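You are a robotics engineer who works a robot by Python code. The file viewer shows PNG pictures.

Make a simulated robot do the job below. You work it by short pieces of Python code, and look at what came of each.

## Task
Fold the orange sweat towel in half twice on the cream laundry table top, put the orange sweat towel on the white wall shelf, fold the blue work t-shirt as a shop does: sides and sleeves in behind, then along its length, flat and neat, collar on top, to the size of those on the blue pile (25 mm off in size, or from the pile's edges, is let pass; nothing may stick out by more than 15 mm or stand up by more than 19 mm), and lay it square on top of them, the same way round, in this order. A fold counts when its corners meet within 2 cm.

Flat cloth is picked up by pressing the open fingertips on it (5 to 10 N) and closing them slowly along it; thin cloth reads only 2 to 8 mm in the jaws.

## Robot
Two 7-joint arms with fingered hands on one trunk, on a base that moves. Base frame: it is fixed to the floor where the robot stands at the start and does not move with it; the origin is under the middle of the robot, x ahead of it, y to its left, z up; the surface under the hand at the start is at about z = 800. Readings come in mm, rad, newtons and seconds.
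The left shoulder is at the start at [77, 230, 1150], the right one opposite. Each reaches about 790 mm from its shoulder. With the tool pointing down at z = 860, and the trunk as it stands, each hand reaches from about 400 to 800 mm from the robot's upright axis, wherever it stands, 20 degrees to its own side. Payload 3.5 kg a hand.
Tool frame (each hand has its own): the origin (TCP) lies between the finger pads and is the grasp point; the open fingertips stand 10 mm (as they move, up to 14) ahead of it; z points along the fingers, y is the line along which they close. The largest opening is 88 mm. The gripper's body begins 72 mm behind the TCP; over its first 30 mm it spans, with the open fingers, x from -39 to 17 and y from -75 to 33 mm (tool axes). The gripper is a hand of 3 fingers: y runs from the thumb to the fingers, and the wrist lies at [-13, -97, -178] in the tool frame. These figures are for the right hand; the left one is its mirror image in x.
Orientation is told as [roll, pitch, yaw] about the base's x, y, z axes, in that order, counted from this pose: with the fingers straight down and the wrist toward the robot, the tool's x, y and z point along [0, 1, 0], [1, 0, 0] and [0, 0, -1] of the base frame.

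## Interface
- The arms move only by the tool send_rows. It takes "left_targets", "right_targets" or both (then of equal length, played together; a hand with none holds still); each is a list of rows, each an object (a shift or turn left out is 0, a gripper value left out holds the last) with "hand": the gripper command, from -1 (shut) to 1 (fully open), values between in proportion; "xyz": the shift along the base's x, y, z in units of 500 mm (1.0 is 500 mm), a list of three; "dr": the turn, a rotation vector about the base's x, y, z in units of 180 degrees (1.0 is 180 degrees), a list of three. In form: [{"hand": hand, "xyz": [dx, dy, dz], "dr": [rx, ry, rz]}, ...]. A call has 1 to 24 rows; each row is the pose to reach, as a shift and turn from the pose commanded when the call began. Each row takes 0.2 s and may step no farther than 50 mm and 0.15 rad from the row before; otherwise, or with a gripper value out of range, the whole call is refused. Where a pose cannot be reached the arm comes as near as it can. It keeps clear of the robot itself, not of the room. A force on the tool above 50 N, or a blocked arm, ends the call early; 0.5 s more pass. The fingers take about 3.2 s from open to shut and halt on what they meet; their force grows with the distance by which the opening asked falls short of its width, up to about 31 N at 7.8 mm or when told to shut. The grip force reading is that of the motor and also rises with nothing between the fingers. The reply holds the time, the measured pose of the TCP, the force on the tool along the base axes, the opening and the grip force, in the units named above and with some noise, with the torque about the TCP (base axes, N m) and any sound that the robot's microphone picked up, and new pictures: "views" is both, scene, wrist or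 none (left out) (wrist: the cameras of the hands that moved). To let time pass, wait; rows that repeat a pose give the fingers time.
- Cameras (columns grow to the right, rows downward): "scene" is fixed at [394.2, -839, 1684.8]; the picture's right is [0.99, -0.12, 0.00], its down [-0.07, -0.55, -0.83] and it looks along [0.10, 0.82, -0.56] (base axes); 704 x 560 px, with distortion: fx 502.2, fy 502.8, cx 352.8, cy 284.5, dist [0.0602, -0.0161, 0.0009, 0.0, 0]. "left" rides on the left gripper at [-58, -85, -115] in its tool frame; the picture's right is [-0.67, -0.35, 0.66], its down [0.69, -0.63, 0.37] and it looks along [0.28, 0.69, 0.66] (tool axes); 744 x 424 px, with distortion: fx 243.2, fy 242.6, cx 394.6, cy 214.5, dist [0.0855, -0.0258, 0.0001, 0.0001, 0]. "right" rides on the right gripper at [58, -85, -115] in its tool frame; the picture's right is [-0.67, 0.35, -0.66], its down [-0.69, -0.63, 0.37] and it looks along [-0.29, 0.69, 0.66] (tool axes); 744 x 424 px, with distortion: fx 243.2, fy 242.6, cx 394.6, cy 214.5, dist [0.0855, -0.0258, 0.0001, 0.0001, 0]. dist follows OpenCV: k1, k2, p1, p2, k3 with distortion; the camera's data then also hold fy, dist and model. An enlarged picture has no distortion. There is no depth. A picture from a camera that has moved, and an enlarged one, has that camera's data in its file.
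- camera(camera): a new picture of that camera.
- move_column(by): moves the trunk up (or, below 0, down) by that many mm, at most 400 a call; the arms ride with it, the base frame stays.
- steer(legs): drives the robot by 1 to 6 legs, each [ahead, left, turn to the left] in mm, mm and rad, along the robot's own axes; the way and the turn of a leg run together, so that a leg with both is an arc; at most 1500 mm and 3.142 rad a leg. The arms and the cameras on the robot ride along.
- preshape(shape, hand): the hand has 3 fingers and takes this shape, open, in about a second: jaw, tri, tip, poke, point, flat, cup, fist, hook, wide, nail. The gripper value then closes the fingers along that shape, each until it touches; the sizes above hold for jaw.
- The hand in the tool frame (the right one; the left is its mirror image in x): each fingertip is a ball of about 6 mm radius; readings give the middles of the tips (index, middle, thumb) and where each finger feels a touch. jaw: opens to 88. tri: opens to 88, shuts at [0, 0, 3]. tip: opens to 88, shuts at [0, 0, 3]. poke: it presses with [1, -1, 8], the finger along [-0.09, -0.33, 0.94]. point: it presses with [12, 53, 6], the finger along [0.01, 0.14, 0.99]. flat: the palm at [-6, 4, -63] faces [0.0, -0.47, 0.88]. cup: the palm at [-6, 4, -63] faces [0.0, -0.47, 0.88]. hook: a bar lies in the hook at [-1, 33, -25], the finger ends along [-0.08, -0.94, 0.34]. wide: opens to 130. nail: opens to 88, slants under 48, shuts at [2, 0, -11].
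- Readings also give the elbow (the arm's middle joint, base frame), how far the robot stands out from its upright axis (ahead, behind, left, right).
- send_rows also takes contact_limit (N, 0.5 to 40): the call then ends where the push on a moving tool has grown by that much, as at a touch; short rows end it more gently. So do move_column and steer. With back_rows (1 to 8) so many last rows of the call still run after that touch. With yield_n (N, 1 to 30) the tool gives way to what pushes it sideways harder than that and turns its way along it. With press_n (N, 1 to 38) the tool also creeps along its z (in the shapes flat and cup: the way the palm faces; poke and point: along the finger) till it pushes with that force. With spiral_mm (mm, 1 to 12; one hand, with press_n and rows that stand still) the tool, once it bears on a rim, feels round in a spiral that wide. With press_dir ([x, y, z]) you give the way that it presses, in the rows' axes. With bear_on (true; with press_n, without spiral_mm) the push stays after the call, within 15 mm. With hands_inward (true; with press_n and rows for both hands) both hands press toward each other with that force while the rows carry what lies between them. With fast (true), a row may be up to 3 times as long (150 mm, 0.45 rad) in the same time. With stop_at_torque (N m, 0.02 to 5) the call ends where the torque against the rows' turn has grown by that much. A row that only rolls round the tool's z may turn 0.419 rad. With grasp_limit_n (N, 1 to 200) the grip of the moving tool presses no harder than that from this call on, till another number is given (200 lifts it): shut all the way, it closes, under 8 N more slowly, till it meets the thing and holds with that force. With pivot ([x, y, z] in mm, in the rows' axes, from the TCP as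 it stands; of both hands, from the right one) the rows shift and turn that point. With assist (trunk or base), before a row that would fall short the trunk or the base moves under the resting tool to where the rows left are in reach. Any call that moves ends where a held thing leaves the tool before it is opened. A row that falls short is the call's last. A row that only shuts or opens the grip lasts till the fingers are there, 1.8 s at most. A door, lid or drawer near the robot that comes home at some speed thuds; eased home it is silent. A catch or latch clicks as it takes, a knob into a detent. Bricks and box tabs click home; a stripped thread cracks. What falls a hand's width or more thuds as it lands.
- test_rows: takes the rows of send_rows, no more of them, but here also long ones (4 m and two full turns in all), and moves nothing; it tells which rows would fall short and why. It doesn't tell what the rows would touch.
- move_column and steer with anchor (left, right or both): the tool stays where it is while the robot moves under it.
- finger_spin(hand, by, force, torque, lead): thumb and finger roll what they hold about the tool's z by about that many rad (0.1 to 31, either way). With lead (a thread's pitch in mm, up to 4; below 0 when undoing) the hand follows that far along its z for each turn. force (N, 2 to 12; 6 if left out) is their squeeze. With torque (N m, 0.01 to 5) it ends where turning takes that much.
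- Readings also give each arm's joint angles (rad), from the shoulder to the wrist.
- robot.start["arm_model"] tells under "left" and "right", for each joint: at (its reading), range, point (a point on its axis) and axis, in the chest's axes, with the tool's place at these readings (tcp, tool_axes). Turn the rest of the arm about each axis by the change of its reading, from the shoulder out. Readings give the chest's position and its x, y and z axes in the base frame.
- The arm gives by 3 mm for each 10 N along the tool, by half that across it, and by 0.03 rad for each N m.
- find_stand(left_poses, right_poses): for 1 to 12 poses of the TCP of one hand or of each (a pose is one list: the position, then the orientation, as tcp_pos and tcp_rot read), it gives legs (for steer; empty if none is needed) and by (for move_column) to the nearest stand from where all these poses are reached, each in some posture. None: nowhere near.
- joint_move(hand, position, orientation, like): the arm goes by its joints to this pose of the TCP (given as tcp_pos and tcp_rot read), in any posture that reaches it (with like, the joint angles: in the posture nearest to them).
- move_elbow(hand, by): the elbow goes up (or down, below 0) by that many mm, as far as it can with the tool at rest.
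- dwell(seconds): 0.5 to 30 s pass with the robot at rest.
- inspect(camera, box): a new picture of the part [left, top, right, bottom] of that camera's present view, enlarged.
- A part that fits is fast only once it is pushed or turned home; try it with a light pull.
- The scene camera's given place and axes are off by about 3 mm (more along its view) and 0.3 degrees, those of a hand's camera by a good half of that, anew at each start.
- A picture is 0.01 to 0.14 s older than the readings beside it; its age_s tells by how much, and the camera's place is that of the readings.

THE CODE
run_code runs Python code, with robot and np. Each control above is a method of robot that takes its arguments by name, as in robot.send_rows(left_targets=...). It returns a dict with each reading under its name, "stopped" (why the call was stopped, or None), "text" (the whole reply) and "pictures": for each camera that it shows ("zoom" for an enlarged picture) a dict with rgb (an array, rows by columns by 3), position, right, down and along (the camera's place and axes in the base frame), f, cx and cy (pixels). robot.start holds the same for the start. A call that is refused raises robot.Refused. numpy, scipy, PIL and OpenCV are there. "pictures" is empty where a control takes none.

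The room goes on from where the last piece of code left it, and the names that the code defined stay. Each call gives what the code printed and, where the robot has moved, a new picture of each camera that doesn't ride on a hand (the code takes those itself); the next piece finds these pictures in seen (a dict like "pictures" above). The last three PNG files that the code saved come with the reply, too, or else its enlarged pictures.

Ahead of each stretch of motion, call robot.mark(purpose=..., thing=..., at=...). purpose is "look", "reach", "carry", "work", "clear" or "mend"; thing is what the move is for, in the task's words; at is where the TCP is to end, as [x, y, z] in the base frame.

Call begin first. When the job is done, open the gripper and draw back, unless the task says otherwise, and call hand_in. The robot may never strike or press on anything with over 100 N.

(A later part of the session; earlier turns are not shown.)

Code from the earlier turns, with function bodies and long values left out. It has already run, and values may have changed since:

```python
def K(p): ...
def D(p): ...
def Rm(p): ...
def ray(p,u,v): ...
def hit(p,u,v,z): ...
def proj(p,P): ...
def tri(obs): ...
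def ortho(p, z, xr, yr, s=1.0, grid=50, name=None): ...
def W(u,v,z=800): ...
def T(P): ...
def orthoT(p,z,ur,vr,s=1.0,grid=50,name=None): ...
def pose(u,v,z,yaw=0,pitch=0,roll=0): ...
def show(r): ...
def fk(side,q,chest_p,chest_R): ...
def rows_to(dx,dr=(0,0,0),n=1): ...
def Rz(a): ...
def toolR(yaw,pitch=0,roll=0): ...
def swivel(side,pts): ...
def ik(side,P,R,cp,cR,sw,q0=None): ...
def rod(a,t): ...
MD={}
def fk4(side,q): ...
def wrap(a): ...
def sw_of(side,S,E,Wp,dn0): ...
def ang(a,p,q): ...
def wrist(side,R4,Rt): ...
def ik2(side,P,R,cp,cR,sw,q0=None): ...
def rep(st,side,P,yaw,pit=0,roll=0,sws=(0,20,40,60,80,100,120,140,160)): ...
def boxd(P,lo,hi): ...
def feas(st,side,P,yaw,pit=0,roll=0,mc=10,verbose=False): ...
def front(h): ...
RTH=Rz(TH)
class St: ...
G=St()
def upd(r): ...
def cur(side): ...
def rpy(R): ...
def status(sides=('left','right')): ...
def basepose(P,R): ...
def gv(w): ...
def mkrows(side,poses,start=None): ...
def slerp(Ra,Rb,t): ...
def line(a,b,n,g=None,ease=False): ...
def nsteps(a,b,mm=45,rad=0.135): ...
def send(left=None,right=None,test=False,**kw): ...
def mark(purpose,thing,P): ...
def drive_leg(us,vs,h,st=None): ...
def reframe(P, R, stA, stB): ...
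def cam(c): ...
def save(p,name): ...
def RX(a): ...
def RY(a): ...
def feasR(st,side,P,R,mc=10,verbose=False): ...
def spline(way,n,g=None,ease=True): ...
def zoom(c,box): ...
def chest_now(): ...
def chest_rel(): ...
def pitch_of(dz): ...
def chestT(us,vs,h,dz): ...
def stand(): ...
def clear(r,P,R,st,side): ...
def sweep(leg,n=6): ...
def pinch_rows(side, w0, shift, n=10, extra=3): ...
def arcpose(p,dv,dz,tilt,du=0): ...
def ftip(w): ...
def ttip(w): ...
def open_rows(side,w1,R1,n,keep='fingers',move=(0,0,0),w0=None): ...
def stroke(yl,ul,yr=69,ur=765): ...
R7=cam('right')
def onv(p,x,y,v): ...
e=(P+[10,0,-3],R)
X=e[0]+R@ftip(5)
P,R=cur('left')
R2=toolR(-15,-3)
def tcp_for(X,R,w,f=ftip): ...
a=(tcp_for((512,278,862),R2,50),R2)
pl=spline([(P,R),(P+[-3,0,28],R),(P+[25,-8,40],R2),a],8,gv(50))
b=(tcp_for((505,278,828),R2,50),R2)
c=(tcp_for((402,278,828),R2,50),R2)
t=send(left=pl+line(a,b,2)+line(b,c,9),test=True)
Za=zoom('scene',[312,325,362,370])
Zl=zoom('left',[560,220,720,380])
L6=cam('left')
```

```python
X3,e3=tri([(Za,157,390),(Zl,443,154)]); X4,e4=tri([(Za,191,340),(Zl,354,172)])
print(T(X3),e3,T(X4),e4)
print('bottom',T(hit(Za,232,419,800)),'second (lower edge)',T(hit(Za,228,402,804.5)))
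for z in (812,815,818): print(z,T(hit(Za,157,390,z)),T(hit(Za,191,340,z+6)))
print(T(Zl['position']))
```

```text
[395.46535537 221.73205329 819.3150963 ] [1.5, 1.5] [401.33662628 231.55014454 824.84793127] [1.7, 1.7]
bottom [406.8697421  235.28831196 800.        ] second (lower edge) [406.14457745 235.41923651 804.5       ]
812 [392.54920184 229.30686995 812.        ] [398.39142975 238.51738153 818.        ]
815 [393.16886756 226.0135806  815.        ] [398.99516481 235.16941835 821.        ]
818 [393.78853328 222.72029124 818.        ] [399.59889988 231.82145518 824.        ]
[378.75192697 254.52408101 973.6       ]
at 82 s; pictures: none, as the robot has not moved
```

```python
def feasq(st,side,P,yaw,pit=0,roll=0,mc=10,sws=None):
    c,Rr=chestT(*st);R=toolR(yaw,pit,roll);P=np.array(P,float);q0=None;out=[]
    if np.linalg.norm(P+R@MD[side]['wt']-(c+Rr@MD[side]['pt'][1]))>595: return []
    for sw in (sws or range(0,121,15)):
        r=ik2(side,P,R,c,Rr,sw,q0)
        if r is None: continue
        q0=r['q4']; cl=clear(r,P,R,st,side)
        if r['m4']>0.1 and r['q4'][3]>0.5 and r['wr'] and r['mw'][0]>0.12 and min(cl.values())>mc: out.append(sw if abs(r['wr'][0][1])>0.4 else -sw-1000)
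    return [o if o>=0 else 's%d'%(-o-1000) for o in out]
def clear(r,P,R,st,side):
    t=np.linspace(0,1,7)[:,None]
    hand=P+R@np.array([0,-15,-85.])
    pts=np.vstack([r['S']+(r['E']-r['S'])*t,r['E']+(r['W']-r['E'])*t,r['W']+(hand-r['W'])*t[:5]])
    rad=np.r_[np.linspace(62,54,7),np.linspace(54,48,7),np.linspace(45,35,5)]
    wall=(538-pts[:,1]-rad).min()
    shelf=(boxd(pts,(378,328,1148),(760,545,1172))-rad).min()
    br=min((boxd(pts,(u0,470,1030),(u0+40,545,1150))-rad).min() for u0 in(400,700))
    table=(boxd(pts,(328,-920,770),(1064,543,802))-rad).min()
    Q=(pts-np.array([st[0],st[1],st[3]]))@Rz(np.radians(st[2]))
    col=(boxd(Q,(-183,-157,0),(183,157,868))-rad).min()
    c,Rr=chestT(*st); Q=(pts-c)@Rr
    chest=(boxd(Q[4:],(-70,-145,-230),(70,145,90))-rad[4:]).min()
    return dict(wall=wall,shelf=min(shelf,br),table=table,col=col,chest=chest)
for dz in (-115,0):
  for us,vs,h in [(-60,-165,0),(-120,-165,0),(-120,-100,0),(-180,-100,0),(-120,-100,15),(-180,-50,10),(-100,-200,20)]:
    st=(us,vs,h,dz)
    print(st,'A',feasq(st,'left',(385,245,814),0,-10),'B',feasq(st,'left',(470,300,826),0),'C',feasq(st,'left',(275,295,790),15,-55),'D',feasq(st,'left',(315,300,808),15,-55))
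print()
for dz in (0,100,200):
  for us,vs,h in [(-120,-100,0),(0,-100,0),(0,-50,10),(60,-100,0),(0,0,20),(60,-50,10)]:
    st=(us,vs,h,dz)
    print(st,'E',feasq(st,'left',(660,430,1430),15,-25),'M',feasq(st,'left',(560,430,1290),15,-45),'F',feasq(st,'left',(470,430,1195),15,-55),'G',feasq(st,'left',(410,415,1200),15,-55))
```

```text
(-60, -165, 0, -115) A [15, 30, 45, 60, 75, 90, 105] B [15, 30, 45, 60, 75, 90, 105] C [] D []
(-120, -165, 0, -115) A [0, 15, 30, 45, 60, 75, 90, 105] B [0, 15, 30, 45, 60, 75, 90, 105] C ['s75', 90, 105, 120] D [15, 30, 45, 's60', 75, 90, 105, 120]
(-120, -100, 0, -115) A [0, 15, 30, 45, 60, 75, 90, 105, 120] B [0, 15, 30, 45, 60, 75, 90, 105] C [] D []
(-180, -100, 0, -115) A [0, 15, 30, 45, 60, 75, 90, 105] B [0, 15, 30, 45, 60, 75, 90, 105, 120] C [] D [60, 75, 90, 105]
(-120, -100, 15, -115) A [0, 15, 30, 45, 60, 75, 90, 105, 120] B [0, 15, 30, 45, 60, 75, 90, 105, 120] C [] D []
(-180, -50, 10, -115) A [0, 15, 30, 45, 60, 75, 90, 105, 120] B [0, 15, 30, 45, 60, 75, 90, 105, 120] C [] D [0, 15, 30, 45, 60]
(-100, -200, 20, -115) A [0, 15, 30, 45, 60, 75, 90, 105, 120] B [0, 15, 30, 45, 60, 75, 90, 105, 120] C [0, 15, 30, 's45', 60, 75, 90, 105, 120] D [0, 15, 30, 45, 60, 75, 90, 105, 120]
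(-60, -165, 0, 0) A [0, 15, 30, 45, 60, 75, 90, 105, 120] B [0, 15, 30, 45, 60, 75, 90, 105, 120] C [30, 's45', 75, 90, 105, 120] D ['s30', 's45', 's60', 75, 90, 105, 120]
(-120, -165, 0, 0) A [0, 15, 30, 45, 60, 75, 90, 105, 120] B [0, 15, 30, 45, 60, 75, 90, 105, 120] C [15, 's30', 's60', 75, 90, 105, 120] D ['s15', 's30', 's45', 's60', 75, 90, 105, 120]
(-120, -100, 0, 0) A [0, 15, 30, 45, 60, 75, 90, 105, 120] B [0, 15, 30, 45, 60, 75, 90, 105, 120] C ['s15', 's30', 's45', 60, 75, 90, 105, 120] D ['s15', 's30', 's45', 60, 75, 90, 105, 120]
(-180, -100, 0, 0) A [0, 15, 30, 45, 60, 75, 90, 105, 120] B [0, 15, 30, 45, 60, 75, 90, 105, 120] C ['s15', 's30', 45, 60, 75, 90, 105, 120] D ['s0', 's15', 's30', 45, 60, 75, 90, 105, 120]
(-120, -100, 15, 0) A [0, 15, 30, 45, 60, 75, 90, 105, 120] B [0, 15, 30, 45, 60, 75, 90, 105, 120] C ['s0', 's15', 's30', 45, 60, 75, 90, 105, 120] D ['s0', 's15', 's30', 45, 60, 75, 90, 105, 120]
(-180, -50, 10, 0) A [0, 15, 30, 45, 60, 75, 90, 105, 120] B [0, 15, 30, 45, 60, 75, 90, 105, 120] C ['s0', 's15', 30, 45, 60, 75, 90, 105] D ['s0', 's15', 30, 45, 60, 75, 90, 105]
(-100, -200, 20, 0) A [0, 15, 30, 45, 60, 75, 90, 105, 's120'] B [0, 15, 30, 45, 60, 75, 90, 105, 120] C [0, 's15', 's30', 's45', 's60', 75, 90, 105] D [0, 's15', 's30', 's45', 's60', 75, 90, 105]

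(-120, -100, 0, 0) E [] M [0, 15, 30, 45, 60, 75, 90, 105] F [0, 15, 30, 45, 60, 75, 90, 120] G [0, 15, 30, 45, 60, 75, 90]
(0, -100, 0, 0) E [] M [15, 30, 45, 60, 75, 90, 105, 's120'] F [0, 15, 30, 45, 60, 75, 90] G [0, 15, 30, 45, 60, 75]
(0, -50, 10, 0) E [] M [15, 30, 45, 60, 90, 105] F [0, 15, 30, 45] G [0, 15, 30]
(60, -100, 0, 0) E [] M [30, 45, 60, 75] F [0, 15, 30, 45, 60, 75] G [0, 15, 30, 45, 60, 75]
(0, 0, 20, 0) E [] M [0, 15, 30, 45, 120] F [0, 15, 30] G [0, 15]
(60, -50, 10, 0) E [] M [30, 90] F [0, 15, 30] G []
(-120, -100, 0, 100) E [] M [0, 15, 30, 45, 60, 75, 90, 's105', 's120'] F [0, 15, 30, 45, 60, 75, 90, 105, 120] G [0, 15, 30, 45, 60, 75, 90, 105]
(0, -100, 0, 100) E [] M [0, 15, 30, 45, 60, 75, 90, 105] F [0, 15, 30, 45, 60, 75, 90, 105] G [0, 15, 30, 45, 60, 75, 90]
(0, -50, 10, 100) E [] M [0, 15, 30, 45, 60, 75, 90, 105, 120] F [0, 15, 30, 45, 60, 120] G [0, 15, 30, 45, 60, 120]
(60, -100, 0, 100) E [0, 15, 30, 45, 60, 75, 90, 105, 120] M [0, 15, 30, 45, 60, 75, 90] F [0, 15, 30, 45, 60, 75, 90] G [0, 15, 30, 45, 60, 75]
(0, 0, 20, 100) E [] M [0, 15, 30, 45, 60, 120] F [0, 15, 30, 45] G [0, 15, 30, 45]
(60, -50, 10, 100) E [0, 15, 30, 45, 60, 75, 90, 105, 120] M [0, 15, 30, 45, 60, 105] F [0, 15, 30, 45, 60, 120] G [75, 105]
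(-120, -100, 0, 200) E [] M [0, 15, 30, 45, 60, 75, 90, 's105', 's120'] F [0, 15, 30, 45, 60, 75, 90, 105, 120] G [0, 15, 30, 45, 60, 75, 90, 105, 120]
(0, -100, 0, 200) E [0, 15, 30, 45, 60, 75, 90, 105, 120] M [0, 15, 30, 45, 60, 75, 90, 105, 120] F [0, 15, 30, 45, 60, 75, 90, 105, 120] G [0, 15, 30, 45, 60, 75, 90, 105, 120]
(0, -50, 10, 200) E [] M [0, 15, 30, 45, 60, 75, 90, 105, 120] F [0, 15, 30, 45, 60, 75] G [0, 15, 30, 45, 60, 75]
(60, -100, 0, 200) E [0, 15, 30, 45, 60, 75, 90, 105, 120] M [0, 15, 30, 45, 60, 75, 90, 105, 120] F [0, 15, 30, 45, 60, 75, 90, 105, 120] G [0, 15, 30, 45, 60, 75, 90]
(0, 0, 20, 200) E [] M [0, 15, 30, 45, 60, 120] F [0, 15, 30, 45] G [0, 15, 30, 45]
(60, -50, 10, 200) E [0, 15, 30, 45, 60, 75, 90, 105, 120] M [0, 15, 30, 45, 60, 120] F [0, 15, 30, 45, 60, 75] G [0, 15, 30, 45, 60, 75, 90]
at 82 s; pictures: none, as the robot has not moved
```

```python
for dz in (60,110):
  for us,vs,h in [(-40,-165,0),(-20,-130,0),(-60,-130,0),(-20,-165,-8),(20,-130,0),(0,-100,0)]:
    st=(us,vs,h,dz)
    print(st,'A',feasq(st,'left',(385,245,814),0,-10),'B',feasq(st,'left',(470,300,826),0),'C',feasq(st,'left',(280,295,785),10,-48),'D',feasq(st,'left',(315,300,808),10,-48))
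for st in [(60,-100,0,110),(90,-100,0,110),(90,-130,0,110),(90,-100,0,60)]:
    print(st,'pre',feasq(st,'left',(450,150,1440),10,-25),'E',feasq(st,'left',(660,430,1430),10,-25),'M',feasq(st,'left',(560,430,1290),10,-45),'F',feasq(st,'left',(470,430,1195),10,-50),'G',feasq(st,'left',(410,415,1200),10,-50))
```

```text
(-40, -165, 0, 60) A [0, 15, 30, 45, 60, 75, 90, 105, 120] B [0, 15, 30, 45, 60, 75, 90, 105, 's120'] C [30, 45, 90, 105, 120] D [15, 30, 's45', 's75', 90, 105, 120]
(-20, -130, 0, 60) A [0, 15, 30, 45, 60, 75, 90, 105, 120] B [0, 15, 30, 45, 60, 75, 90, 105, 120] C [30, 's45', 90, 105, 120] D [30, 's45', 75, 90, 105, 120]
(-60, -130, 0, 60) A [0, 15, 30, 45, 60, 75, 90, 105, 120] B [0, 15, 30, 45, 60, 75, 90, 105, 120] C [30, 75, 90, 105, 120] D [15, 's30', 's60', 75, 90, 105, 120]
(-20, -165, -8, 60) A [0, 15, 30, 45, 60, 75, 90, 105, 120] B [0, 15, 30, 45, 60, 75, 90, 105, 's120'] C [45, 60] D [30, 45, 105]
(20, -130, 0, 60) A [0, 15, 30, 45, 60, 75, 90, 105, 120] B [0, 15, 30, 45, 60, 75, 90, 105, 120] C [45, 105, 120] D ['s45', 90, 105, 120]
(0, -100, 0, 60) A [0, 15, 30, 45, 60, 75, 90, 105, 120] B [0, 15, 30, 45, 60, 75, 90, 105, 120] C [45, 90, 105, 120] D [30, 's45', 's60', 75, 90, 105, 120]
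(-40, -165, 0, 110) A [0, 15, 30, 45, 60, 75, 90, 105, 120] B [0, 15, 30, 45, 60, 75, 90, 105, 's120'] C [15, 30] D [15, 30, 90, 105]
(-20, -130, 0, 110) A [0, 15, 30, 45, 60, 75, 90, 105, 120] B [0, 15, 30, 45, 60, 75, 90, 105, 's120'] C [30, 90, 105] D [15, 30, 75, 90, 105, 120]
(-60, -130, 0, 110) A [0, 15, 30, 45, 60, 75, 90, 105, 120] B [0, 15, 30, 45, 60, 75, 90, 105, 's120'] C [15, 30, 75, 90, 105] D [15, 's30', 's60', 75, 90, 105]
(-20, -165, -8, 110) A [0, 15, 30, 45, 60, 75, 90, 105, 120] B [0, 15, 30, 45, 60, 75, 90, 105, 's120'] C [30, 45, 75] D [30, 45]
(20, -130, 0, 110) A [0, 15, 30, 45, 60, 75, 90, 105, 120] B [0, 15, 30, 45, 60, 75, 90, 105, 120] C [45] D [30, 90, 105, 120]
(0, -100, 0, 110) A [0, 15, 30, 45, 60, 75, 90, 105, 120] B [0, 15, 30, 45, 60, 75, 90, 105, 120] C [30, 90, 105, 120] D ['s30', 60, 75, 90, 105, 120]
(60, -100, 0, 110) pre [75, 90, 105] E [0, 15, 30, 45, 60, 75, 90, 105, 120] M [0, 15, 30, 45, 60, 75, 90] F [0, 15, 30, 45, 60, 75, 90] G [0, 15, 30, 45, 60, 75]
(90, -100, 0, 110) pre [75, 90] E [0, 15, 30, 45, 60, 75, 90, 105] M [0, 15, 30, 45, 60, 75, 90] F [0, 15, 30, 45, 60, 75, 's90'] G [0, 15, 30, 45, 60, 75]
(90, -130, 0, 110) pre [60, 75, 90] E [0, 15, 30, 45, 60, 75, 90, 105, 120] M [0, 15, 30, 45, 60, 75, 90] F [0, 15, 30, 45, 60, 's75', 's90'] G [0, 15, 30, 45, 60, 's75']
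(90, -100, 0, 60) pre [75, 90] E [0, 15, 30, 45, 60, 75, 90, 105] M [15, 30, 45, 60, 75] F [0, 15, 30, 45, 60, 75] G [0, 15, 30, 45, 60, 75]
at 82 s; pictures: none, as the robot has not moved
```

```python
for st in [(-100,-110,5,0),(-100,-60,5,0),(-140,-80,5,0)]:
    for nm,P,yaw,pit in [('C',(295,295,795),5,-45),('D',(318,300,815),5,-45)]:
        print(st,nm); feas(st,'left',P,yaw,pit,verbose=True) if nm=='C' else None
```

```text
(-100, -110, 5, 0) C
   0 -- [-103   91  819] [-0.1 -0.2  0.6  2.1] [ 1.4 -0.9 -0.9] {'wall': 199, 'shelf': 301, 'table': 116, 'col': -10, 'chest': 9}
   15 OK [-143  140  824] [-0.2  0.   0.5  2.1] [ 1.3 -0.6 -0.8] {'wall': 199, 'shelf': 301, 'table': 116, 'col': 38, 'chest': 47}
   30 OK [-170  195  840] [-0.3  0.2  0.3  2.1] [ 1.1 -0.4 -0.6] {'wall': 199, 'shelf': 301, 'table': 116, 'col': 87, 'chest': 85}
   45 OK [-184  251  865] [-0.3  0.4  0.1  2.1] [ 0.6 -0.2  0. ] {'wall': 199, 'shelf': 301, 'table': 116, 'col': 129, 'chest': 122}
   60 OK [-183  304  897] [-0.3  0.6  0.   2.1] [-0.6 -0.2  1.3] {'wall': 179, 'shelf': 301, 'table': 116, 'col': 163, 'chest': 158}
   75 OK [-168  352  935] [-0.3  0.9 -0.1  2.1] [-0.9 -0.4  1.9] {'wall': 132, 'shelf': 301, 'table': 116, 'col': 182, 'chest': 188}
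   90 OK [-140  390  974] [-0.3  1.1 -0.3  2.1] [-0.9 -0.7  2.2] {'wall': 94, 'shelf': 301, 'table': 116, 'col': 182, 'chest': 212}
   105 OK [-101  416 1014] [-0.1  1.3 -0.6  2.1] [-0.9 -0.9  2.4] {'wall': 67, 'shelf': 301, 'table': 116, 'col': 182, 'chest': 227}
   120 OK [ -54  431 1051] [ 0.1  1.4 -0.9  2.1] [-0.8 -1.2  2.6] {'wall': 53, 'shelf': 301, 'table': 116, 'col': 182, 'chest': 234}
   135 OK [  -1  432 1081] [ 0.6  1.5 -1.5  2.1] [-0.7 -1.4  2.8] {'wall': 52, 'shelf': 301, 'table': 116, 'col': 182, 'chest': 233}
   150 -- [  55  421 1104] [ 1.1  1.5 -2.1  2.1] [-0.5 -1.7  3.1] {'wall': 63, 'shelf': 272, 'table': 116, 'col': 182, 'chest': 227}
(-100, -110, 5, 0) D
(-100, -60, 5, 0) C
   0 -- [-139  133  828] [-0.2 -0.2  0.4  2.2] [ 1.2 -0.7 -0.8] {'wall': 199, 'shelf': 301, 'table': 116, 'col': -15, 'chest': 5}
   15 OK [-168  190  833] [-0.3  0.   0.2  2.2] [ 1.  -0.5 -0.6] {'wall': 199, 'shelf': 301, 'table': 116, 'col': 41, 'chest': 48}
   30 OK [-184  251  847] [-0.3  0.3  0.1  2.2] [ 0.5 -0.3 -0. ] {'wall': 199, 'shelf': 301, 'table': 116, 'col': 93, 'chest': 89}
   45 OK [-186  311  871] [-0.3  0.5 -0.   2.2] [-0.4 -0.3  1. ] {'wall': 173, 'shelf': 301, 'table': 116, 'col': 133, 'chest': 129}
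   60 OK [-173  365  901] [-0.3  0.7 -0.2  2.2] [-0.7 -0.5  1.6] {'wall': 118, 'shelf': 301, 'table': 116, 'col': 133, 'chest': 164}
   75 OK [-147  412  935] [-0.2  0.9 -0.3  2.2] [-0.8 -0.7  1.9] {'wall': 72, 'shelf': 301, 'table': 116, 'col': 133, 'chest': 194}
   90 OK [-109  447  973] [-0.1  1.1 -0.6  2.2] [-0.8 -0.9  2.2] {'wall': 37, 'shelf': 301, 'table': 116, 'col': 133, 'chest': 208}
   105 OK [ -62  468 1009] [ 0.1  1.3 -0.9  2.2] [-0.7 -1.2  2.4] {'wall': 15, 'shelf': 301, 'table': 116, 'col': 133, 'chest': 208}
   120 -- [  -9  476 1043] [ 0.4  1.4 -1.3  2.2] [-0.6 -1.4  2.6] {'wall': 8, 'shelf': 301, 'table': 116, 'col': 133, 'chest': 208}
   135 OK [  47  469 1071] [ 0.9  1.4 -1.8  2.2] [-0.5 -1.7  2.8] {'wall': 14, 'shelf': 286, 'table': 116, 'col': 133, 'chest': 208}
   150 -- [ 102  449 1092] [ 1.2  1.3 -2.3  2.2] [-0.3 -1.9  3.1] {'wall': 34, 'shelf': 227, 'table': 116, 'col': 133, 'chest': 208}
(-100, -60, 5, 0) D
(-140, -80, 5, 0) C
   0 -- [-140  138  816] [-0.1 -0.1  0.4  2.1] [ 1.1 -0.7 -0.7] {'wall': 199, 'shelf': 301, 'table': 116, 'col': 6, 'chest': 23}
   15 OK [-168  193  822] [-0.1  0.1  0.3  2.1] [ 0.9 -0.5 -0.5] {'wall': 199, 'shelf': 301, 'table': 116, 'col': 56, 'chest': 61}
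   30 OK [-184  251  838] [-0.2  0.3  0.1  2. ] [ 0.5 -0.3  0. ] {'wall': 199, 'shelf': 301, 'table': 116, 'col': 101, 'chest': 100}
   45 OK [-186  307  863] [-0.2  0.5 -0.   2. ] [-0.2 -0.3  0.9] {'wall': 176, 'shelf': 301, 'table': 116, 'col': 140, 'chest': 138}
   60 OK [-175  358  896] [-0.2  0.7 -0.2  2. ] [-0.6 -0.5  1.5] {'wall': 125, 'shelf': 301, 'table': 116, 'col': 162, 'chest': 171}
   75 OK [-152  400  933] [-0.1  1.  -0.3  2.1] [-0.8 -0.7  1.9] {'wall': 83, 'shelf': 301, 'table': 116, 'col': 162, 'chest': 198}
   90 OK [-118  432  974] [ 0.   1.1 -0.6  2.1] [-0.7 -0.9  2.2] {'wall': 52, 'shelf': 301, 'table': 116, 'col': 162, 'chest': 216}
   105 OK [ -76  450 1014] [ 0.2  1.3 -0.9  2.1] [-0.7 -1.1  2.4] {'wall': 34, 'shelf': 301, 'table': 116, 'col': 162, 'chest': 226}
   120 OK [ -26  454 1051] [ 0.6  1.4 -1.4  2.1] [-0.6 -1.3  2.7] {'wall': 29, 'shelf': 301, 'table': 116, 'col': 162, 'chest': 229}
   135 OK [  26  445 1083] [ 1.   1.4 -1.9  2.1] [-0.4 -1.6  2.9] {'wall': 39, 'shelf': 301, 'table': 116, 'col': 162, 'chest': 225}
   150 -- [  79  422 1107] [ 1.3  1.3 -2.3  2.1] [-0.3 -1.8  3.1] {'wall': 62, 'shelf': 248, 'table': 116, 'col': 162, 'chest': 217}
(-140, -80, 5, 0) D
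at 82 s; pictures: none, as the robot has not moved
```

```python
for st in [(-100,-170,12,-115),(-120,-170,5,-115),(-130,-165,0,-115),(-110,-190,5,-115)]:
    print(st,'A',feasq(st,'left',(385,245,814),0,-10),'B',feasq(st,'left',(470,300,826),0),'C0',feasq(st,'left',(280,295,795),8,-45),'D',feasq(st,'left',(318,300,815),8,-45),'up',feasq(st,'left',(400,250,1080),8,-25))
feas((-120,-170,5,-115),'left',(280,295,795),8,-45,verbose=True)
```

```text
(-100, -170, 12, -115) A [0, 15, 30, 45, 60, 75, 90, 105] B [0, 15, 30, 45, 60, 75, 90, 105, 120] C0 [75, 90, 105, 120] D [0, 15, 30, 45, 60, 75, 90, 105, 120] up [30, 45, 60, 75, 90]
(-120, -170, 5, -115) A [0, 15, 30, 45, 60, 75, 90, 105, 120] B [0, 15, 30, 45, 60, 75, 90, 105, 120] C0 [45, 60, 's75', 90, 105, 120] D [0, 15, 30, 45, 60, 75, 90, 105, 120] up [30, 45, 60, 75, 90, 105, 120]
(-130, -165, 0, -115) A [0, 15, 30, 45, 60, 75, 90, 105] B [0, 15, 30, 45, 60, 75, 90, 105] C0 [60, 's75', 's90', 105] D [0, 15, 30, 45, 60, 75, 90, 105] up [30, 45, 60, 75]
(-110, -190, 5, -115) A [0, 15, 30, 45, 60, 75, 90, 105, 120] B [0, 15, 30, 45, 60, 75, 90, 105, 120] C0 [0, 15, 30, 45, 60, 's75', 's90', 105, 120] D [0, 15, 30, 45, 60, 75, 90, 105] up [15, 30, 45, 60, 75]
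   0 OK [-18  80 674] [ 0.3 -0.1  1.1  2.4] [ 1.4 -1.5 -0.2] {'wall': 209, 'shelf': 313, 'table': 130, 'col': 27, 'chest': 48}
   15 OK [-79 118 682] [0.1 0.1 0.9 2.4] [ 1.4 -1.2 -0.2] {'wall': 209, 'shelf': 313, 'table': 130, 'col': 58, 'chest': 66}
   30 OK [-131  161  707] [-0.1  0.2  0.8  2.4] [ 1.2 -0.9 -0.1] {'wall': 209, 'shelf': 313, 'table': 130, 'col': 93, 'chest': 98}
   45 OK [-170  206  745] [-0.2  0.4  0.7  2.4] [ 1.1 -0.7  0.1] {'wall': 209, 'shelf': 313, 'table': 130, 'col': 129, 'chest': 130}
   60 OK [-194  250  794] [-0.3  0.6  0.6  2.4] [ 0.8 -0.5  0.4] {'wall': 209, 'shelf': 313, 'table': 130, 'col': 160, 'chest': 161}
   75 OK [-201  291  850] [-0.5  0.8  0.5  2.4] [ 0.2 -0.4  1. ] {'wall': 193, 'shelf': 313, 'table': 130, 'col': 179, 'chest': 188}
   90 OK [-192  324  910] [-0.6  1.   0.5  2.4] [-0.4 -0.4  1.8] {'wall': 159, 'shelf': 313, 'table': 130, 'col': 184, 'chest': 210}
   105 OK [-167  348  970] [-0.8  1.3  0.5  2.4] [-0.7 -0.6  2.3] {'wall': 135, 'shelf': 313, 'table': 130, 'col': 186, 'chest': 224}
   120 OK [-128  362 1026] [-1.   1.5  0.6  2.4] [-0.7 -0.9  2.6] {'wall': 122, 'shelf': 313, 'table': 130, 'col': 189, 'chest': 231}
   135 -- [ -77  364 1074] [-1.4  1.7  0.8  2.3] [-0.7 -1.1  2.8] {'wall': 120, 'shelf': 313, 'table': 130, 'col': 196, 'chest': 228}
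   150 -- [ -20  356 1108] [-2.4  1.7  1.7  2.3] [-0.7 -1.4  3.1] {'wall': 127, 'shelf': 313, 'table': 130, 'col': 208, 'chest': 218}
at 82 s; pictures: none, as the robot has not moved
```

```python
ST3=(-120,-200,8,-115)
leg=drive_leg(*ST3[:3]); sweep(leg,3)
mark('reach','orange sweat towel',cur('left')[0])
r=upd(robot.steer(legs=[leg],anchor='left')); status(); print([l for l in r['text'].split('\n') if 'short' in l or 'bump' in l])
L6=cam('left'); orthoT(L6,817,(330,700),(180,420),2.5,name='o1.png');
```

```text
[ 113. -168.   -8. -115.] front 312 [482. 287. 863.] [112. 321. 936.] [ 401. -653. 1040.] [ 113. -699. 1076.]
[  -4. -176.   -0. -115.] front 183 [297. 326. 863.] [-74. 308. 936.] [ 348. -616. 1040.] [  70. -702. 1076.]
[-120. -200.    8. -115.] front 78 [109. 339. 863.] [-257.  270.  936.] [ 290. -587. 1040.] [  27. -711. 1076.]
t 86.9 stopped stopped in leg 1: the robot was blocked (the scanner: something stands in the base's way); the commanded pose is now the measured one stand [  14.6 -172.3   -1.7 -117. ]
  left [483.2 286.5 862.3] rpy [ -0.1  -3.1 -14.8] F [0.6 1.  0.9] w 50.4 gf 0.1 el [102. 367. 983.] q [-0.48  1.43  1.01  2.    1.99 -1.24  0.33]
  right [ 359.5 -622.1 1039.7] rpy [ -0.   -0.1 -48.4] F [-0.9 -2.3 -0.4] w 42.0 gf 0.0 el [  80. -700. 1073.] q [-0.96  1.6   2.08  2.19  2.55 -2.49  2.23]
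[]
at 87 s; pictures: scene, o1.png
```

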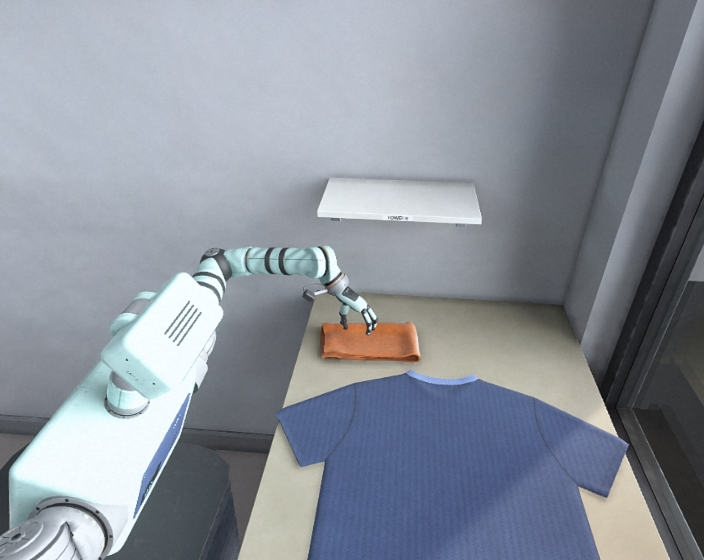

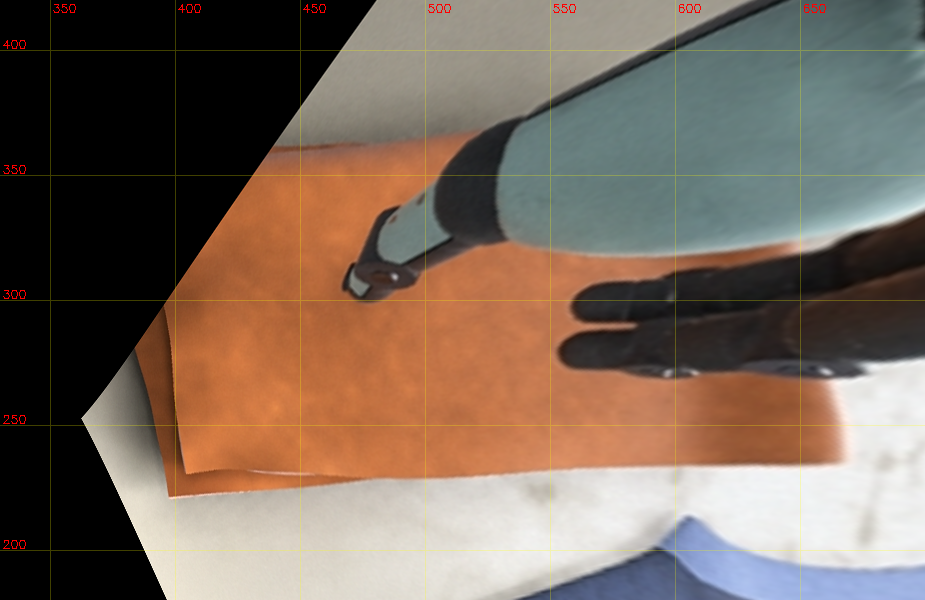

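```python
print('\n'.join(l for l in G.r['text'].split('\n') if not l.startswith(('left_','right_'))))
def rear(h):
    a=np.radians(abs(h)); return 180*np.cos(a)+155*np.sin(a)+60
for dz in (-115,):
  for h in (0,15,30,45,60):
    us=max(15,-212+rear(h))
    for vs in (-260,-320,-380):
        st=(round(us),vs,h,dz)
        print(st,round(us+front(h)),'A',feasq(st,'left',(385,245,814),10,-10),'B',feasq(st,'left',(470,300,826),10),'C0',feasq(st,'left',(280,295,795),15,-45),'D',feasq(st,'left',(318,300,815),15,-45))
```

```text
time_s: 86.9
trunk travel left (down, up): [-84.0, 371.0]
robot x, y, heading: [-24.5, -171.2, -0.256]
stands out: [510.0, 260.0, 600.0, 600.0]
chest position: [56.2, -190.2, 989.4]
chest axes: [[0.9047, -0.236, -0.3546], [0.2523, 0.9676, -0.0002], [0.3432, -0.0893, 0.935]]
stops so far: 1
stopped in leg 1: the robot was blocked (the scanner: something stands in the base's way); the commanded pose is now the measured one
(28, -260, 0, -115) 215 A [15, 30, 45, 60, 75, 90] B [15, 30, 45, 60, 75, 90] C0 [0, 15, 30, 45, 60, 75] D [0, 15, 30, 45, 60, 's75']
(28, -320, 0, -115) 215 A [15, 30, 45, 60, 75, 90] B [15, 30, 45, 60, 75, 90, 105] C0 [0, 15, 30, 45, 60, 75, 105] D [0, 15, 30, 45, 60, 75]
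(28, -380, 0, -115) 215 A [0, 15, 30, 45, 60, 75, 90] B [15, 30, 45, 60, 75, 90, 105] C0 [0, 15, 30, 45, 60, 75, 105] D [0, 15, 30, 45, 60, 75, 105]
(62, -260, 15, -115) 268 A [15, 30, 45, 60, 75, 90, 105] B [15, 30, 45, 60, 75, 90, 105, 120] C0 [0, 15, 30, 45, 60, 's75'] D [0, 15, 30, 45, 60, 's75', 's90', 's105']
(62, -320, 15, -115) 268 A [0, 15, 30, 45, 60, 75, 90, 105] B [15, 30, 45, 60, 75, 90, 105, 120] C0 [0, 15, 30, 45, 60, 75, 's105'] D [0, 15, 30, 45, 60, 's75', 's105']
(62, -380, 15, -115) 268 A [0, 15, 30, 45, 60, 75, 90, 105] B [0, 15, 30, 45, 60, 75, 90, 105, 120] C0 [0, 15, 30, 45, 60, 75, 105, 120] D [0, 15, 30, 45, 60, 75, 's105']
(81, -260, 30, -115) 297 A [0, 15, 30, 45, 60, 75, 90, 105, 120] B [0, 15, 30, 45, 60, 75, 90, 105, 120] C0 [0, 15, 30, 45, 60, 's75', 's90', 's105', 120] D [0, 15, 30, 45, 60, 's75', 's90', 's105', 120]
(81, -320, 30, -115) 297 A [0, 15, 30, 45, 60, 75, 90, 105, 's120'] B [0, 15, 30, 45, 60, 75, 90, 105, 120] C0 [0, 15, 30, 45, 60, 's75'] D [0, 15, 30, 45, 60, 's75', 's90']
(81, -380, 30, -115) 297 A [0, 15, 30, 45, 60, 75, 90, 105, 's120'] B [0, 15, 30, 45, 60, 75, 90, 105, 120] C0 [0, 15, 30, 45, 60, 75, 's105', 120] D [0, 15, 30, 45, 60, 's75', 's105', 120]
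(85, -260, 45, -115) 301 A [0, 15, 30, 45, 60, 75, 90, 105, 120] B [0, 15, 30, 45, 60, 75, 90, 105, 120] C0 [0, 15, 30, 45, 60, 's75', 's90', 105, 120] D [0, 15, 30, 45, 60, 's75', 's90', 105, 120]
(85, -320, 45, -115) 301 A [0, 15, 30, 45, 60, 75, 90, 105, 's120'] B [0, 15, 30, 45, 60, 75, 90, 105, 120] C0 [0, 15, 30, 45, 60, 's75', 's90', 's105'] D [0, 15, 30, 45, 60, 's75', 's90', 's105']
(85, -380, 45, -115) 301 A [0, 15, 30, 45, 60, 75, 90, 105, 's120'] B [0, 15, 30, 45, 60, 75, 90, 105, 120] C0 [0, 15, 30, 45, 60, 's75', 's105', 120] D [0, 15, 30, 45, 60, 's75']
(72, -260, 60, -115) 279 A [0, 15, 30, 45, 60, 75, 90, 105, 120] B [0, 15, 30, 45, 60, 75, 90, 105, 120] C0 [0, 15, 30, 45, 60, 's75', 's90', 105, 120] D [0, 15, 30, 45, 60, 's75', 90, 105, 120]
(72, -320, 60, -115) 279 A [0, 15, 30, 45, 60, 75, 90, 105, 120] B [0, 15, 30, 45, 60, 75, 90, 105, 120] C0 [0, 15, 30, 45, 60, 's75', 's90', 's105'] D [0, 15, 30, 45, 60, 's75', 's90', 's105']
(72, -380, 60, -115) 279 A [0, 15, 30, 45, 60, 75, 90, 105, 120] B [] C0 [0, 15, 30, 45, 60, 's75', 's90', 's105'] D [0, 15, 30, 45, 60, 's75']
at 87 s; pictures: none, as the robot has not moved
```

```python
ST3=(66,-295,10,-117)
leg=drive_leg(*ST3[:3]); sweep(leg,3)
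mark('reach','orange sweat towel',cur('left')[0])
r=upd(robot.steer(legs=[leg],anchor='left')); status(); print([l for l in r['text'].split('\n') if 'short' in l or 'bump' in l])
L6=cam('left'); orthoT(L6,817,(330,700),(180,420),2.5,name='o1.png'); R8=cam('right'); save(R8,'r.png')
print(swivel('left',fk('left',G.last['left_joint angles'],*chest_now())[2]))
```

```text
[  15. -172.   -2. -117.] front 204 [483. 287. 862.] [102. 367. 983.] [ 360. -622. 1040.] [  80. -700. 1073.]
[  37. -235.    4. -117.] front 230 [457. 269. 862.] [ 69. 311. 983.] [ 426. -647. 1040.] [ 155. -753. 1073.]
[  66. -295.   10. -117.] front 267 [432. 249. 862.] [ 42. 251. 983.] [ 495. -666. 1040.] [ 236. -799. 1073.]
t 90.4 stopped stopped in leg 1: the robot was blocked (the scanner: something stands in the base's way); the commanded pose is now the measured one stand [  32.8 -212.6    2.4 -117. ]
  left [483.3 286.6 862.2] rpy [ -0.2  -3.2 -14.6] F [ 0.2 -0.5  1.7] w 50.4 gf 0.0 el [ 97. 333. 988.] q [-0.43  1.49  0.94  1.9   2.07 -1.22  0.19]
  right [ 401.4 -639.1 1039.7] rpy [  0.   -0.1 -44.7] F [ 1.  -1.   0.8] w 42.0 gf 0.1 el [ 127. -735. 1073.] q [-0.96  1.6   2.08  2.19  2.55 -2.49  2.23]
[]
84.14043748843343
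at 90 s; pictures: scene, o1.png, r.png
```

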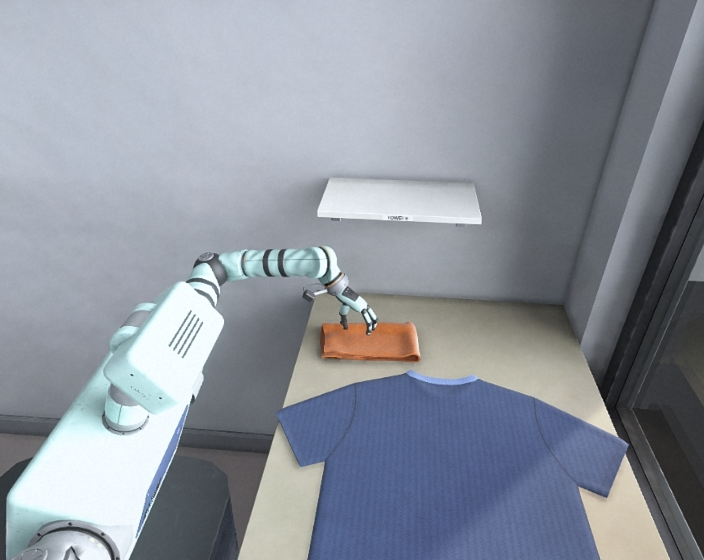

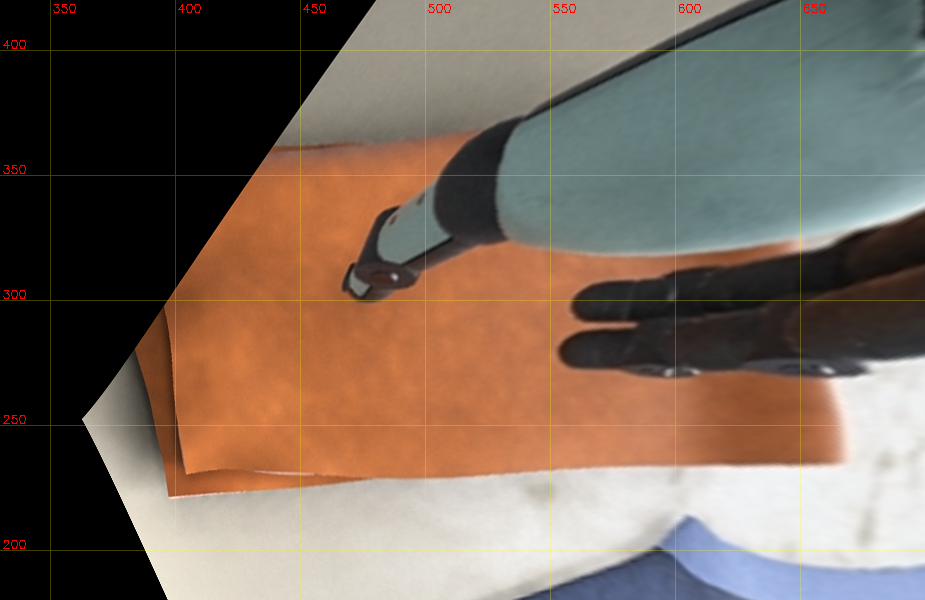

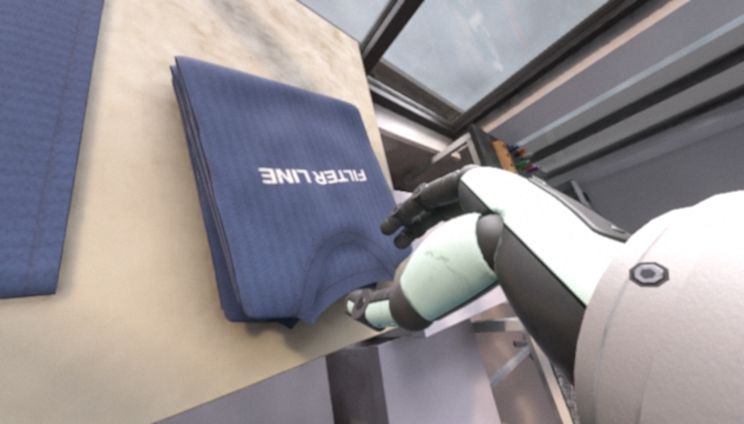

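```python
print('\n'.join(l for l in G.r['text'].split('\n') if not l.startswith(('left_','right_'))))
CAMT={}
for c in('left','right'):
    p=cam(c); P,R=cur(c); CAMT[c]=(R.T@(T(p['position'])-P), Rm(p)@RTH@R, p)
def vcam(c,P,R):
    o,M,p=CAMT[c]; q=dict(p); q['position']=RTH@(np.array(P,float)+R@o); A=M@R.T@RTH.T; q['right'],q['down'],q['along']=A; return q
pts=[(-250,-450,0),(-500,-450,0),(-250,-900,0),(0,-700,0),(-300,-500,500),(100,-1000,0)]
P,R=cur('right')
for yaw,pit,roll in [(-45,0,0),(-45,30,0),(-75,20,0),(-90,0,0),(-90,20,0),(-45,20,-25),(-45,20,25),(-70,25,-20),(-70,0,-35)]:
    R2=toolR(yaw,pit,roll); q=vcam('right',P,R2)
    print((yaw,pit,roll),np.round(proj(q,[W(*p) for p in pts])).astype(int).tolist(),end=' ')
    send(right=line((P,R),(P,R2),8),test=True)
```

```text
time_s: 90.4
trunk travel left (down, up): [-84.0, 371.0]
robot x, y, heading: [-15.9, -214.5, -0.185]
stands out: [530.0, 260.0, 610.0, 600.0]
chest position: [61.4, -227.3, 989.4]
chest axes: [[0.9181, -0.1768, -0.3547], [0.189, 0.982, -0.0003], [0.3484, -0.0668, 0.935]]
stops so far: 2
stopped in leg 1: the robot was blocked (the scanner: something stands in the base's way); the commanded pose is now the measured one
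(-45, 0, 0) [[-10000, -10000], [-10000, -10000], [284, 534], [206, 480], [-10000, -10000], [303, 392]] every row is in reach
(-45, 30, 0) [[255, 382], [255, 445], [362, 352], [319, 308], [253, 531], [380, 277]] right hand would fall short: row 7, 8 (row 7: joint 1, 5 at its end (1 is at the shoulder); short by 2.0 mm and 0.105 rad; another posture of the arm reaches the last pose; with assist the robot looks for a place from which the rows are in reach)
(-75, 20, 0) [[316, 408], [347, 452], [393, 326], [334, 316], [387, 512], [372, 259]] right hand would fall short: row 6, 7, 8 (row 6: joint 1, 5 at its end (1 is at the shoulder); short by 3.0 mm and 0.105 rad; another posture of the arm reaches the last pose; with assist the robot looks for a place from which the rows are in reach)
(-90, 0, 0) [[302, 496], [354, 522], [361, 357], [293, 378], [420, 551], [319, 295]] right hand would fall short: row 4, 5, 6, 7, 8 (row 4: joint 1, 5, 6 at its end (1 is at the shoulder); short by 1.0 mm and 0.087 rad; another posture of the arm reaches the last pose; with assist the robot looks for a place from which the rows are in reach)
(-90, 20, 0) [[353, 376], [390, 403], [405, 291], [349, 296], [434, 443], [372, 235]] right hand would fall short: row 4, 5, 6, 7, 8 (row 4: joint 1, 5 at its end (1 is at the shoulder); short by 2.0 mm and 0.052 rad; another posture of the arm reaches the last pose; with assist the robot looks for a place from which the rows are in reach)
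(-45, 20, -25) [[49, 371], [44, 446], [230, 334], [178, 281], [-10000, -10000], [273, 254]] right hand would fall short: row 4, 5, 6, 7, 8 (row 4: joint 1, 5 at its end (1 is at the shoulder); short by 1.0 mm and 0.052 rad; another posture of the arm reaches the last pose; with assist the robot looks for a place from which the rows are in reach)
(-45, 20, 25) [[347, 531], [369, 626], [464, 460], [394, 406], [-10000, -10000], [450, 348]] every row is in reach
(-70, 25, -20) [[227, 339], [246, 383], [329, 286], [274, 261], [272, 442], [331, 218]] right hand would fall short: row 4, 5, 6, 7, 8 (row 4: joint 1, 5 at its end (1 is at the shoulder); short by 2.0 mm and 0.122 rad; another posture of the arm reaches the last pose; with assist the robot looks for a place from which the rows are in reach)
(-70, 0, -35) [[-10000, -10000], [51, 502], [178, 332], [67, 316], [124, 564], [179, 239]] right hand would fall short: row 3, 4, 5, 6, 7, 8 (row 3: joint 1, 5, 6 at its end (1 is at the shoulder); short by 2.0 mm and 0.105 rad; another posture of the arm reaches the last pose; with assist the robot looks for a place from which the rows are in reach)
at 90 s; pictures: scene
```

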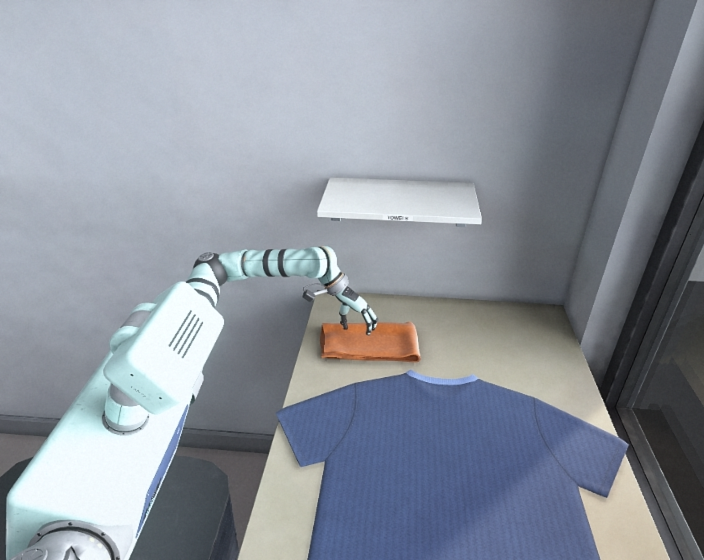

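```python
P,R=cur('right')
for P2 in [(380,-700,940),(280,-720,900),(200,-760,900)]:
  for yaw,pit,roll in [(-45,25,0),(-45,20,-20),(-60,25,-15),(-30,30,-10)]:
    R2=toolR(yaw,pit,roll); q=vcam('right',P2,R2)
    print(P2,(yaw,pit,roll),np.round(proj(q,[W(*p) for p in pts])).astype(int).tolist(),end=' ')
    t=robot.test_rows(right_targets=mkrows('right',line((P,R),(P2,R2),8))); print(t['text'][:70].split('\n')[0])
```

```text
(380, -700, 940) (-45, 25, 0) [[207, 435], [208, 515], [343, 384], [290, 334], [-10000, -10000], [363, 294]] every row is in reach
(380, -700, 940) (-45, 20, -20) [[47, 411], [51, 489], [242, 360], [183, 304], [-10000, -10000], [284, 268]] every row is in reach
(380, -700, 940) (-60, 25, -15) [[190, 384], [205, 444], [320, 324], [261, 290], [213, 550], [332, 246]] every row is in reach
(380, -700, 940) (-30, 30, -10) [[115, 358], [85, 437], [271, 358], [239, 291], [-10000, -10000], [326, 278]] every row is in reach
(280, -720, 900) (-45, 25, 0) [[196, 413], [196, 498], [340, 365], [285, 312], [178, 607], [361, 273]] every row is in reach
(280, -720, 900) (-45, 20, -20) [[34, 386], [38, 472], [243, 340], [180, 278], [-10000, -10000], [287, 247]] every row is in reach
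(280, -720, 900) (-60, 25, -15) [[174, 369], [192, 434], [316, 310], [252, 271], [189, 544], [328, 227]] every row is in reach
(280, -720, 900) (-30, 30, -10) [[113, 333], [80, 416], [276, 338], [243, 267], [-10000, -10000], [332, 258]] every row is in reach
(200, -760, 900) (-45, 25, 0) [[180, 391], [180, 477], [330, 347], [272, 292], [140, 579], [351, 256]] every row is in reach
(200, -760, 900) (-45, 20, -20) [[12, 358], [18, 448], [233, 321], [166, 253], [-10000, -10000], [279, 227]] every row is in reach
(200, -760, 900) (-60, 25, -15) [[150, 354], [170, 422], [304, 296], [234, 253], [148, 529], [316, 211]] every row is in reach
(200, -760, 900) (-30, 30, -10) [[105, 305], [71, 389], [273, 317], [238, 243], [-10000, -10000], [329, 238]] every row is in reach
at 90 s; pictures: scene
```

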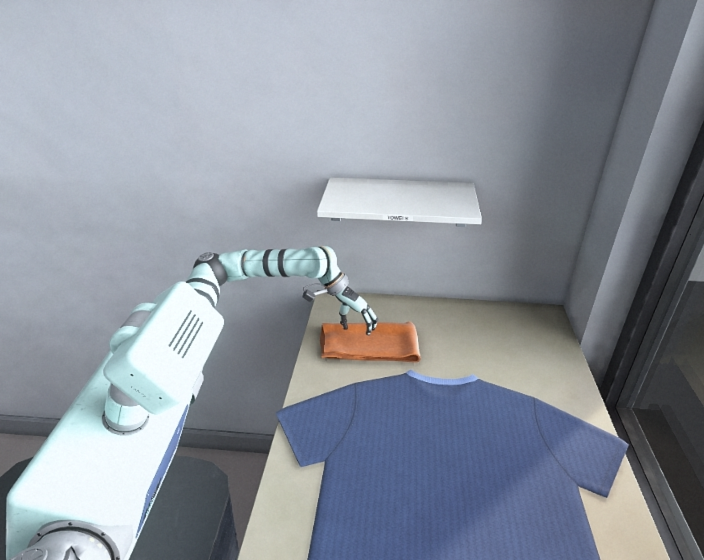

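```python
P,R=cur('right'); tg=(np.array([320,-700,930.]),toolR(-45,36,-8))
pr=line((P,R),tg,7,ease=True)
t=send(right=pr,test=True)
if 'every row' in t['text']:
    mark('look','floor beside the base',tg[0])
    send(right=pr); status(['right'])
    R9=cam('right'); save(R9,'r.png'); orthoT(R9,0,(-800,600),(-1500,-100),0.55,grid=100,name='o1.png'); print(T(R9['position']))
```

```text
every row is in reach
t 92.9 stopped None stand [  32.8 -212.6    2.4 -117. ]
  right [ 321.6 -701.5  929.4] rpy [ -7.9  36.2 -45. ] F [-0.1 -1.8 -0.1] w 42.0 gf 0.0 el [  72. -733. 1049.] q [-1.    1.39  1.65  2.    2.76 -2.46  1.81]
[ 369.82709353 -645.24458223 1065.2       ]
at 93 s; pictures: scene, r.png, o1.png
```

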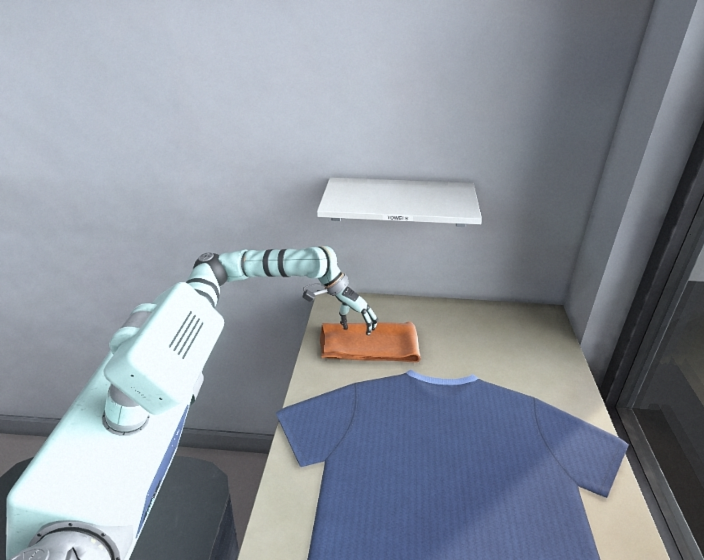

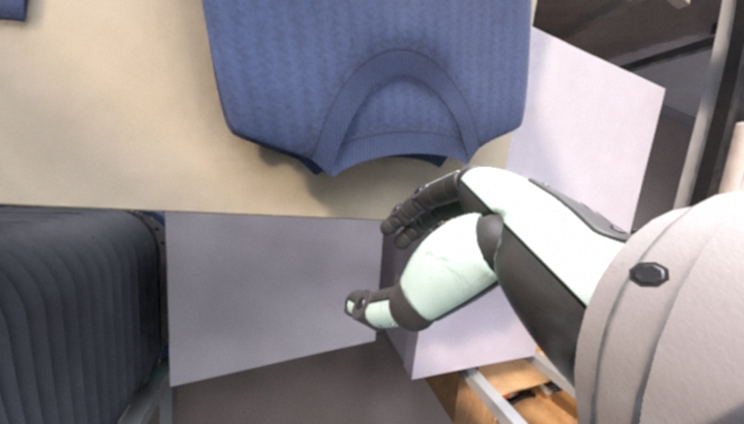

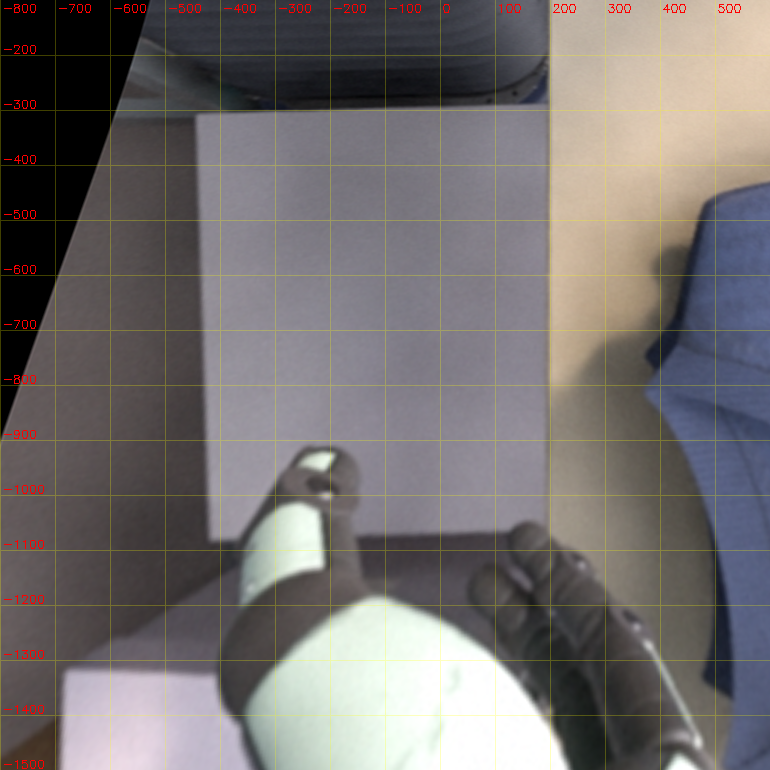

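```python
def plane(p,a,b):
    n=np.cross(ray(p,*a),ray(p,*b)); n/=np.linalg.norm(n); n=RTH.T@n; return n,n@T(p['position'])
for other,a,b in[(R7,(329,345),(349,422)),(R8,(327,358),(332,422))]:
    n1,d1=plane(R9,(376,338),(380,280)); n2,d2=plane(other,a,b)
    print(np.linalg.solve(np.array([n1,n2,[1,0,0]]),[d1,d2,100]))
for z in (300,400,500): print(z,[np.round(T(hit(R9,x,y,z))[:2]).tolist() for x,y in[(170,386),(165,213),(375,340)]])
save(zoom('right',[60,190,330,424]),'z0.png')
def fs(name,l=None,r=None):
    kw={}
    if l: kw['left_poses']=l
    if r: kw['right_poses']=r
    q=robot.find_stand(**kw); st=stand(); out=None
    if q['legs'] is not None:
        u,v,h=st[:3]
        for lg in q['legs']:
            d=Rz(np.radians(h))@np.array([lg[0],lg[1],0]); u+=d[0];v+=d[1];h+=np.degrees(lg[2])
        out=np.round([u,v,h])
    print(name,out,q['by'],q['legs'])
fs('pile both',[pose(410,-650,860,9)],[pose(440,-830,860,9)])
fs('pile far both',[pose(700,-600,1100,9),pose(410,-650,860,9)],[pose(730,-780,1100,9),pose(440,-830,860,9)])
fs('hem both',[pose(900,-470,810)],[pose(500,-470,810)])
fs('far hem R',None,[pose(930,-470,810)])
fs('far R',None,[pose(900,-880,810)])
fs('behind',[pose(-900,-300,900,180)],None)
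fs('behind2',[pose(-600,-900,900,-120)],None)
```

```text
[ 100.         -919.29928455  384.29188903]
[ 100.         -925.85104506  367.42717578]
300 [[-214.0, -403.0], [240.0, -390.0], [-196.0, -959.0]]
400 [[-138.0, -434.0], [257.0, -423.0], [-122.0, -918.0]]
500 [[-61.0, -466.0], [274.0, -457.0], [-48.0, -877.0]]
pile both None None None
pile far both None None None
hem both None None None
far hem R [ 183. -206.    2.] 0.0 [[150.0, 0.0, 0.0]]
far R None None None
behind [-198.  -72.   92.] 100.0 [[-225.0, 150.0, 0.0], [0.0, 0.0, 1.571]]
behind2 None None None
at 93 s; pictures: scene, z0.png
```

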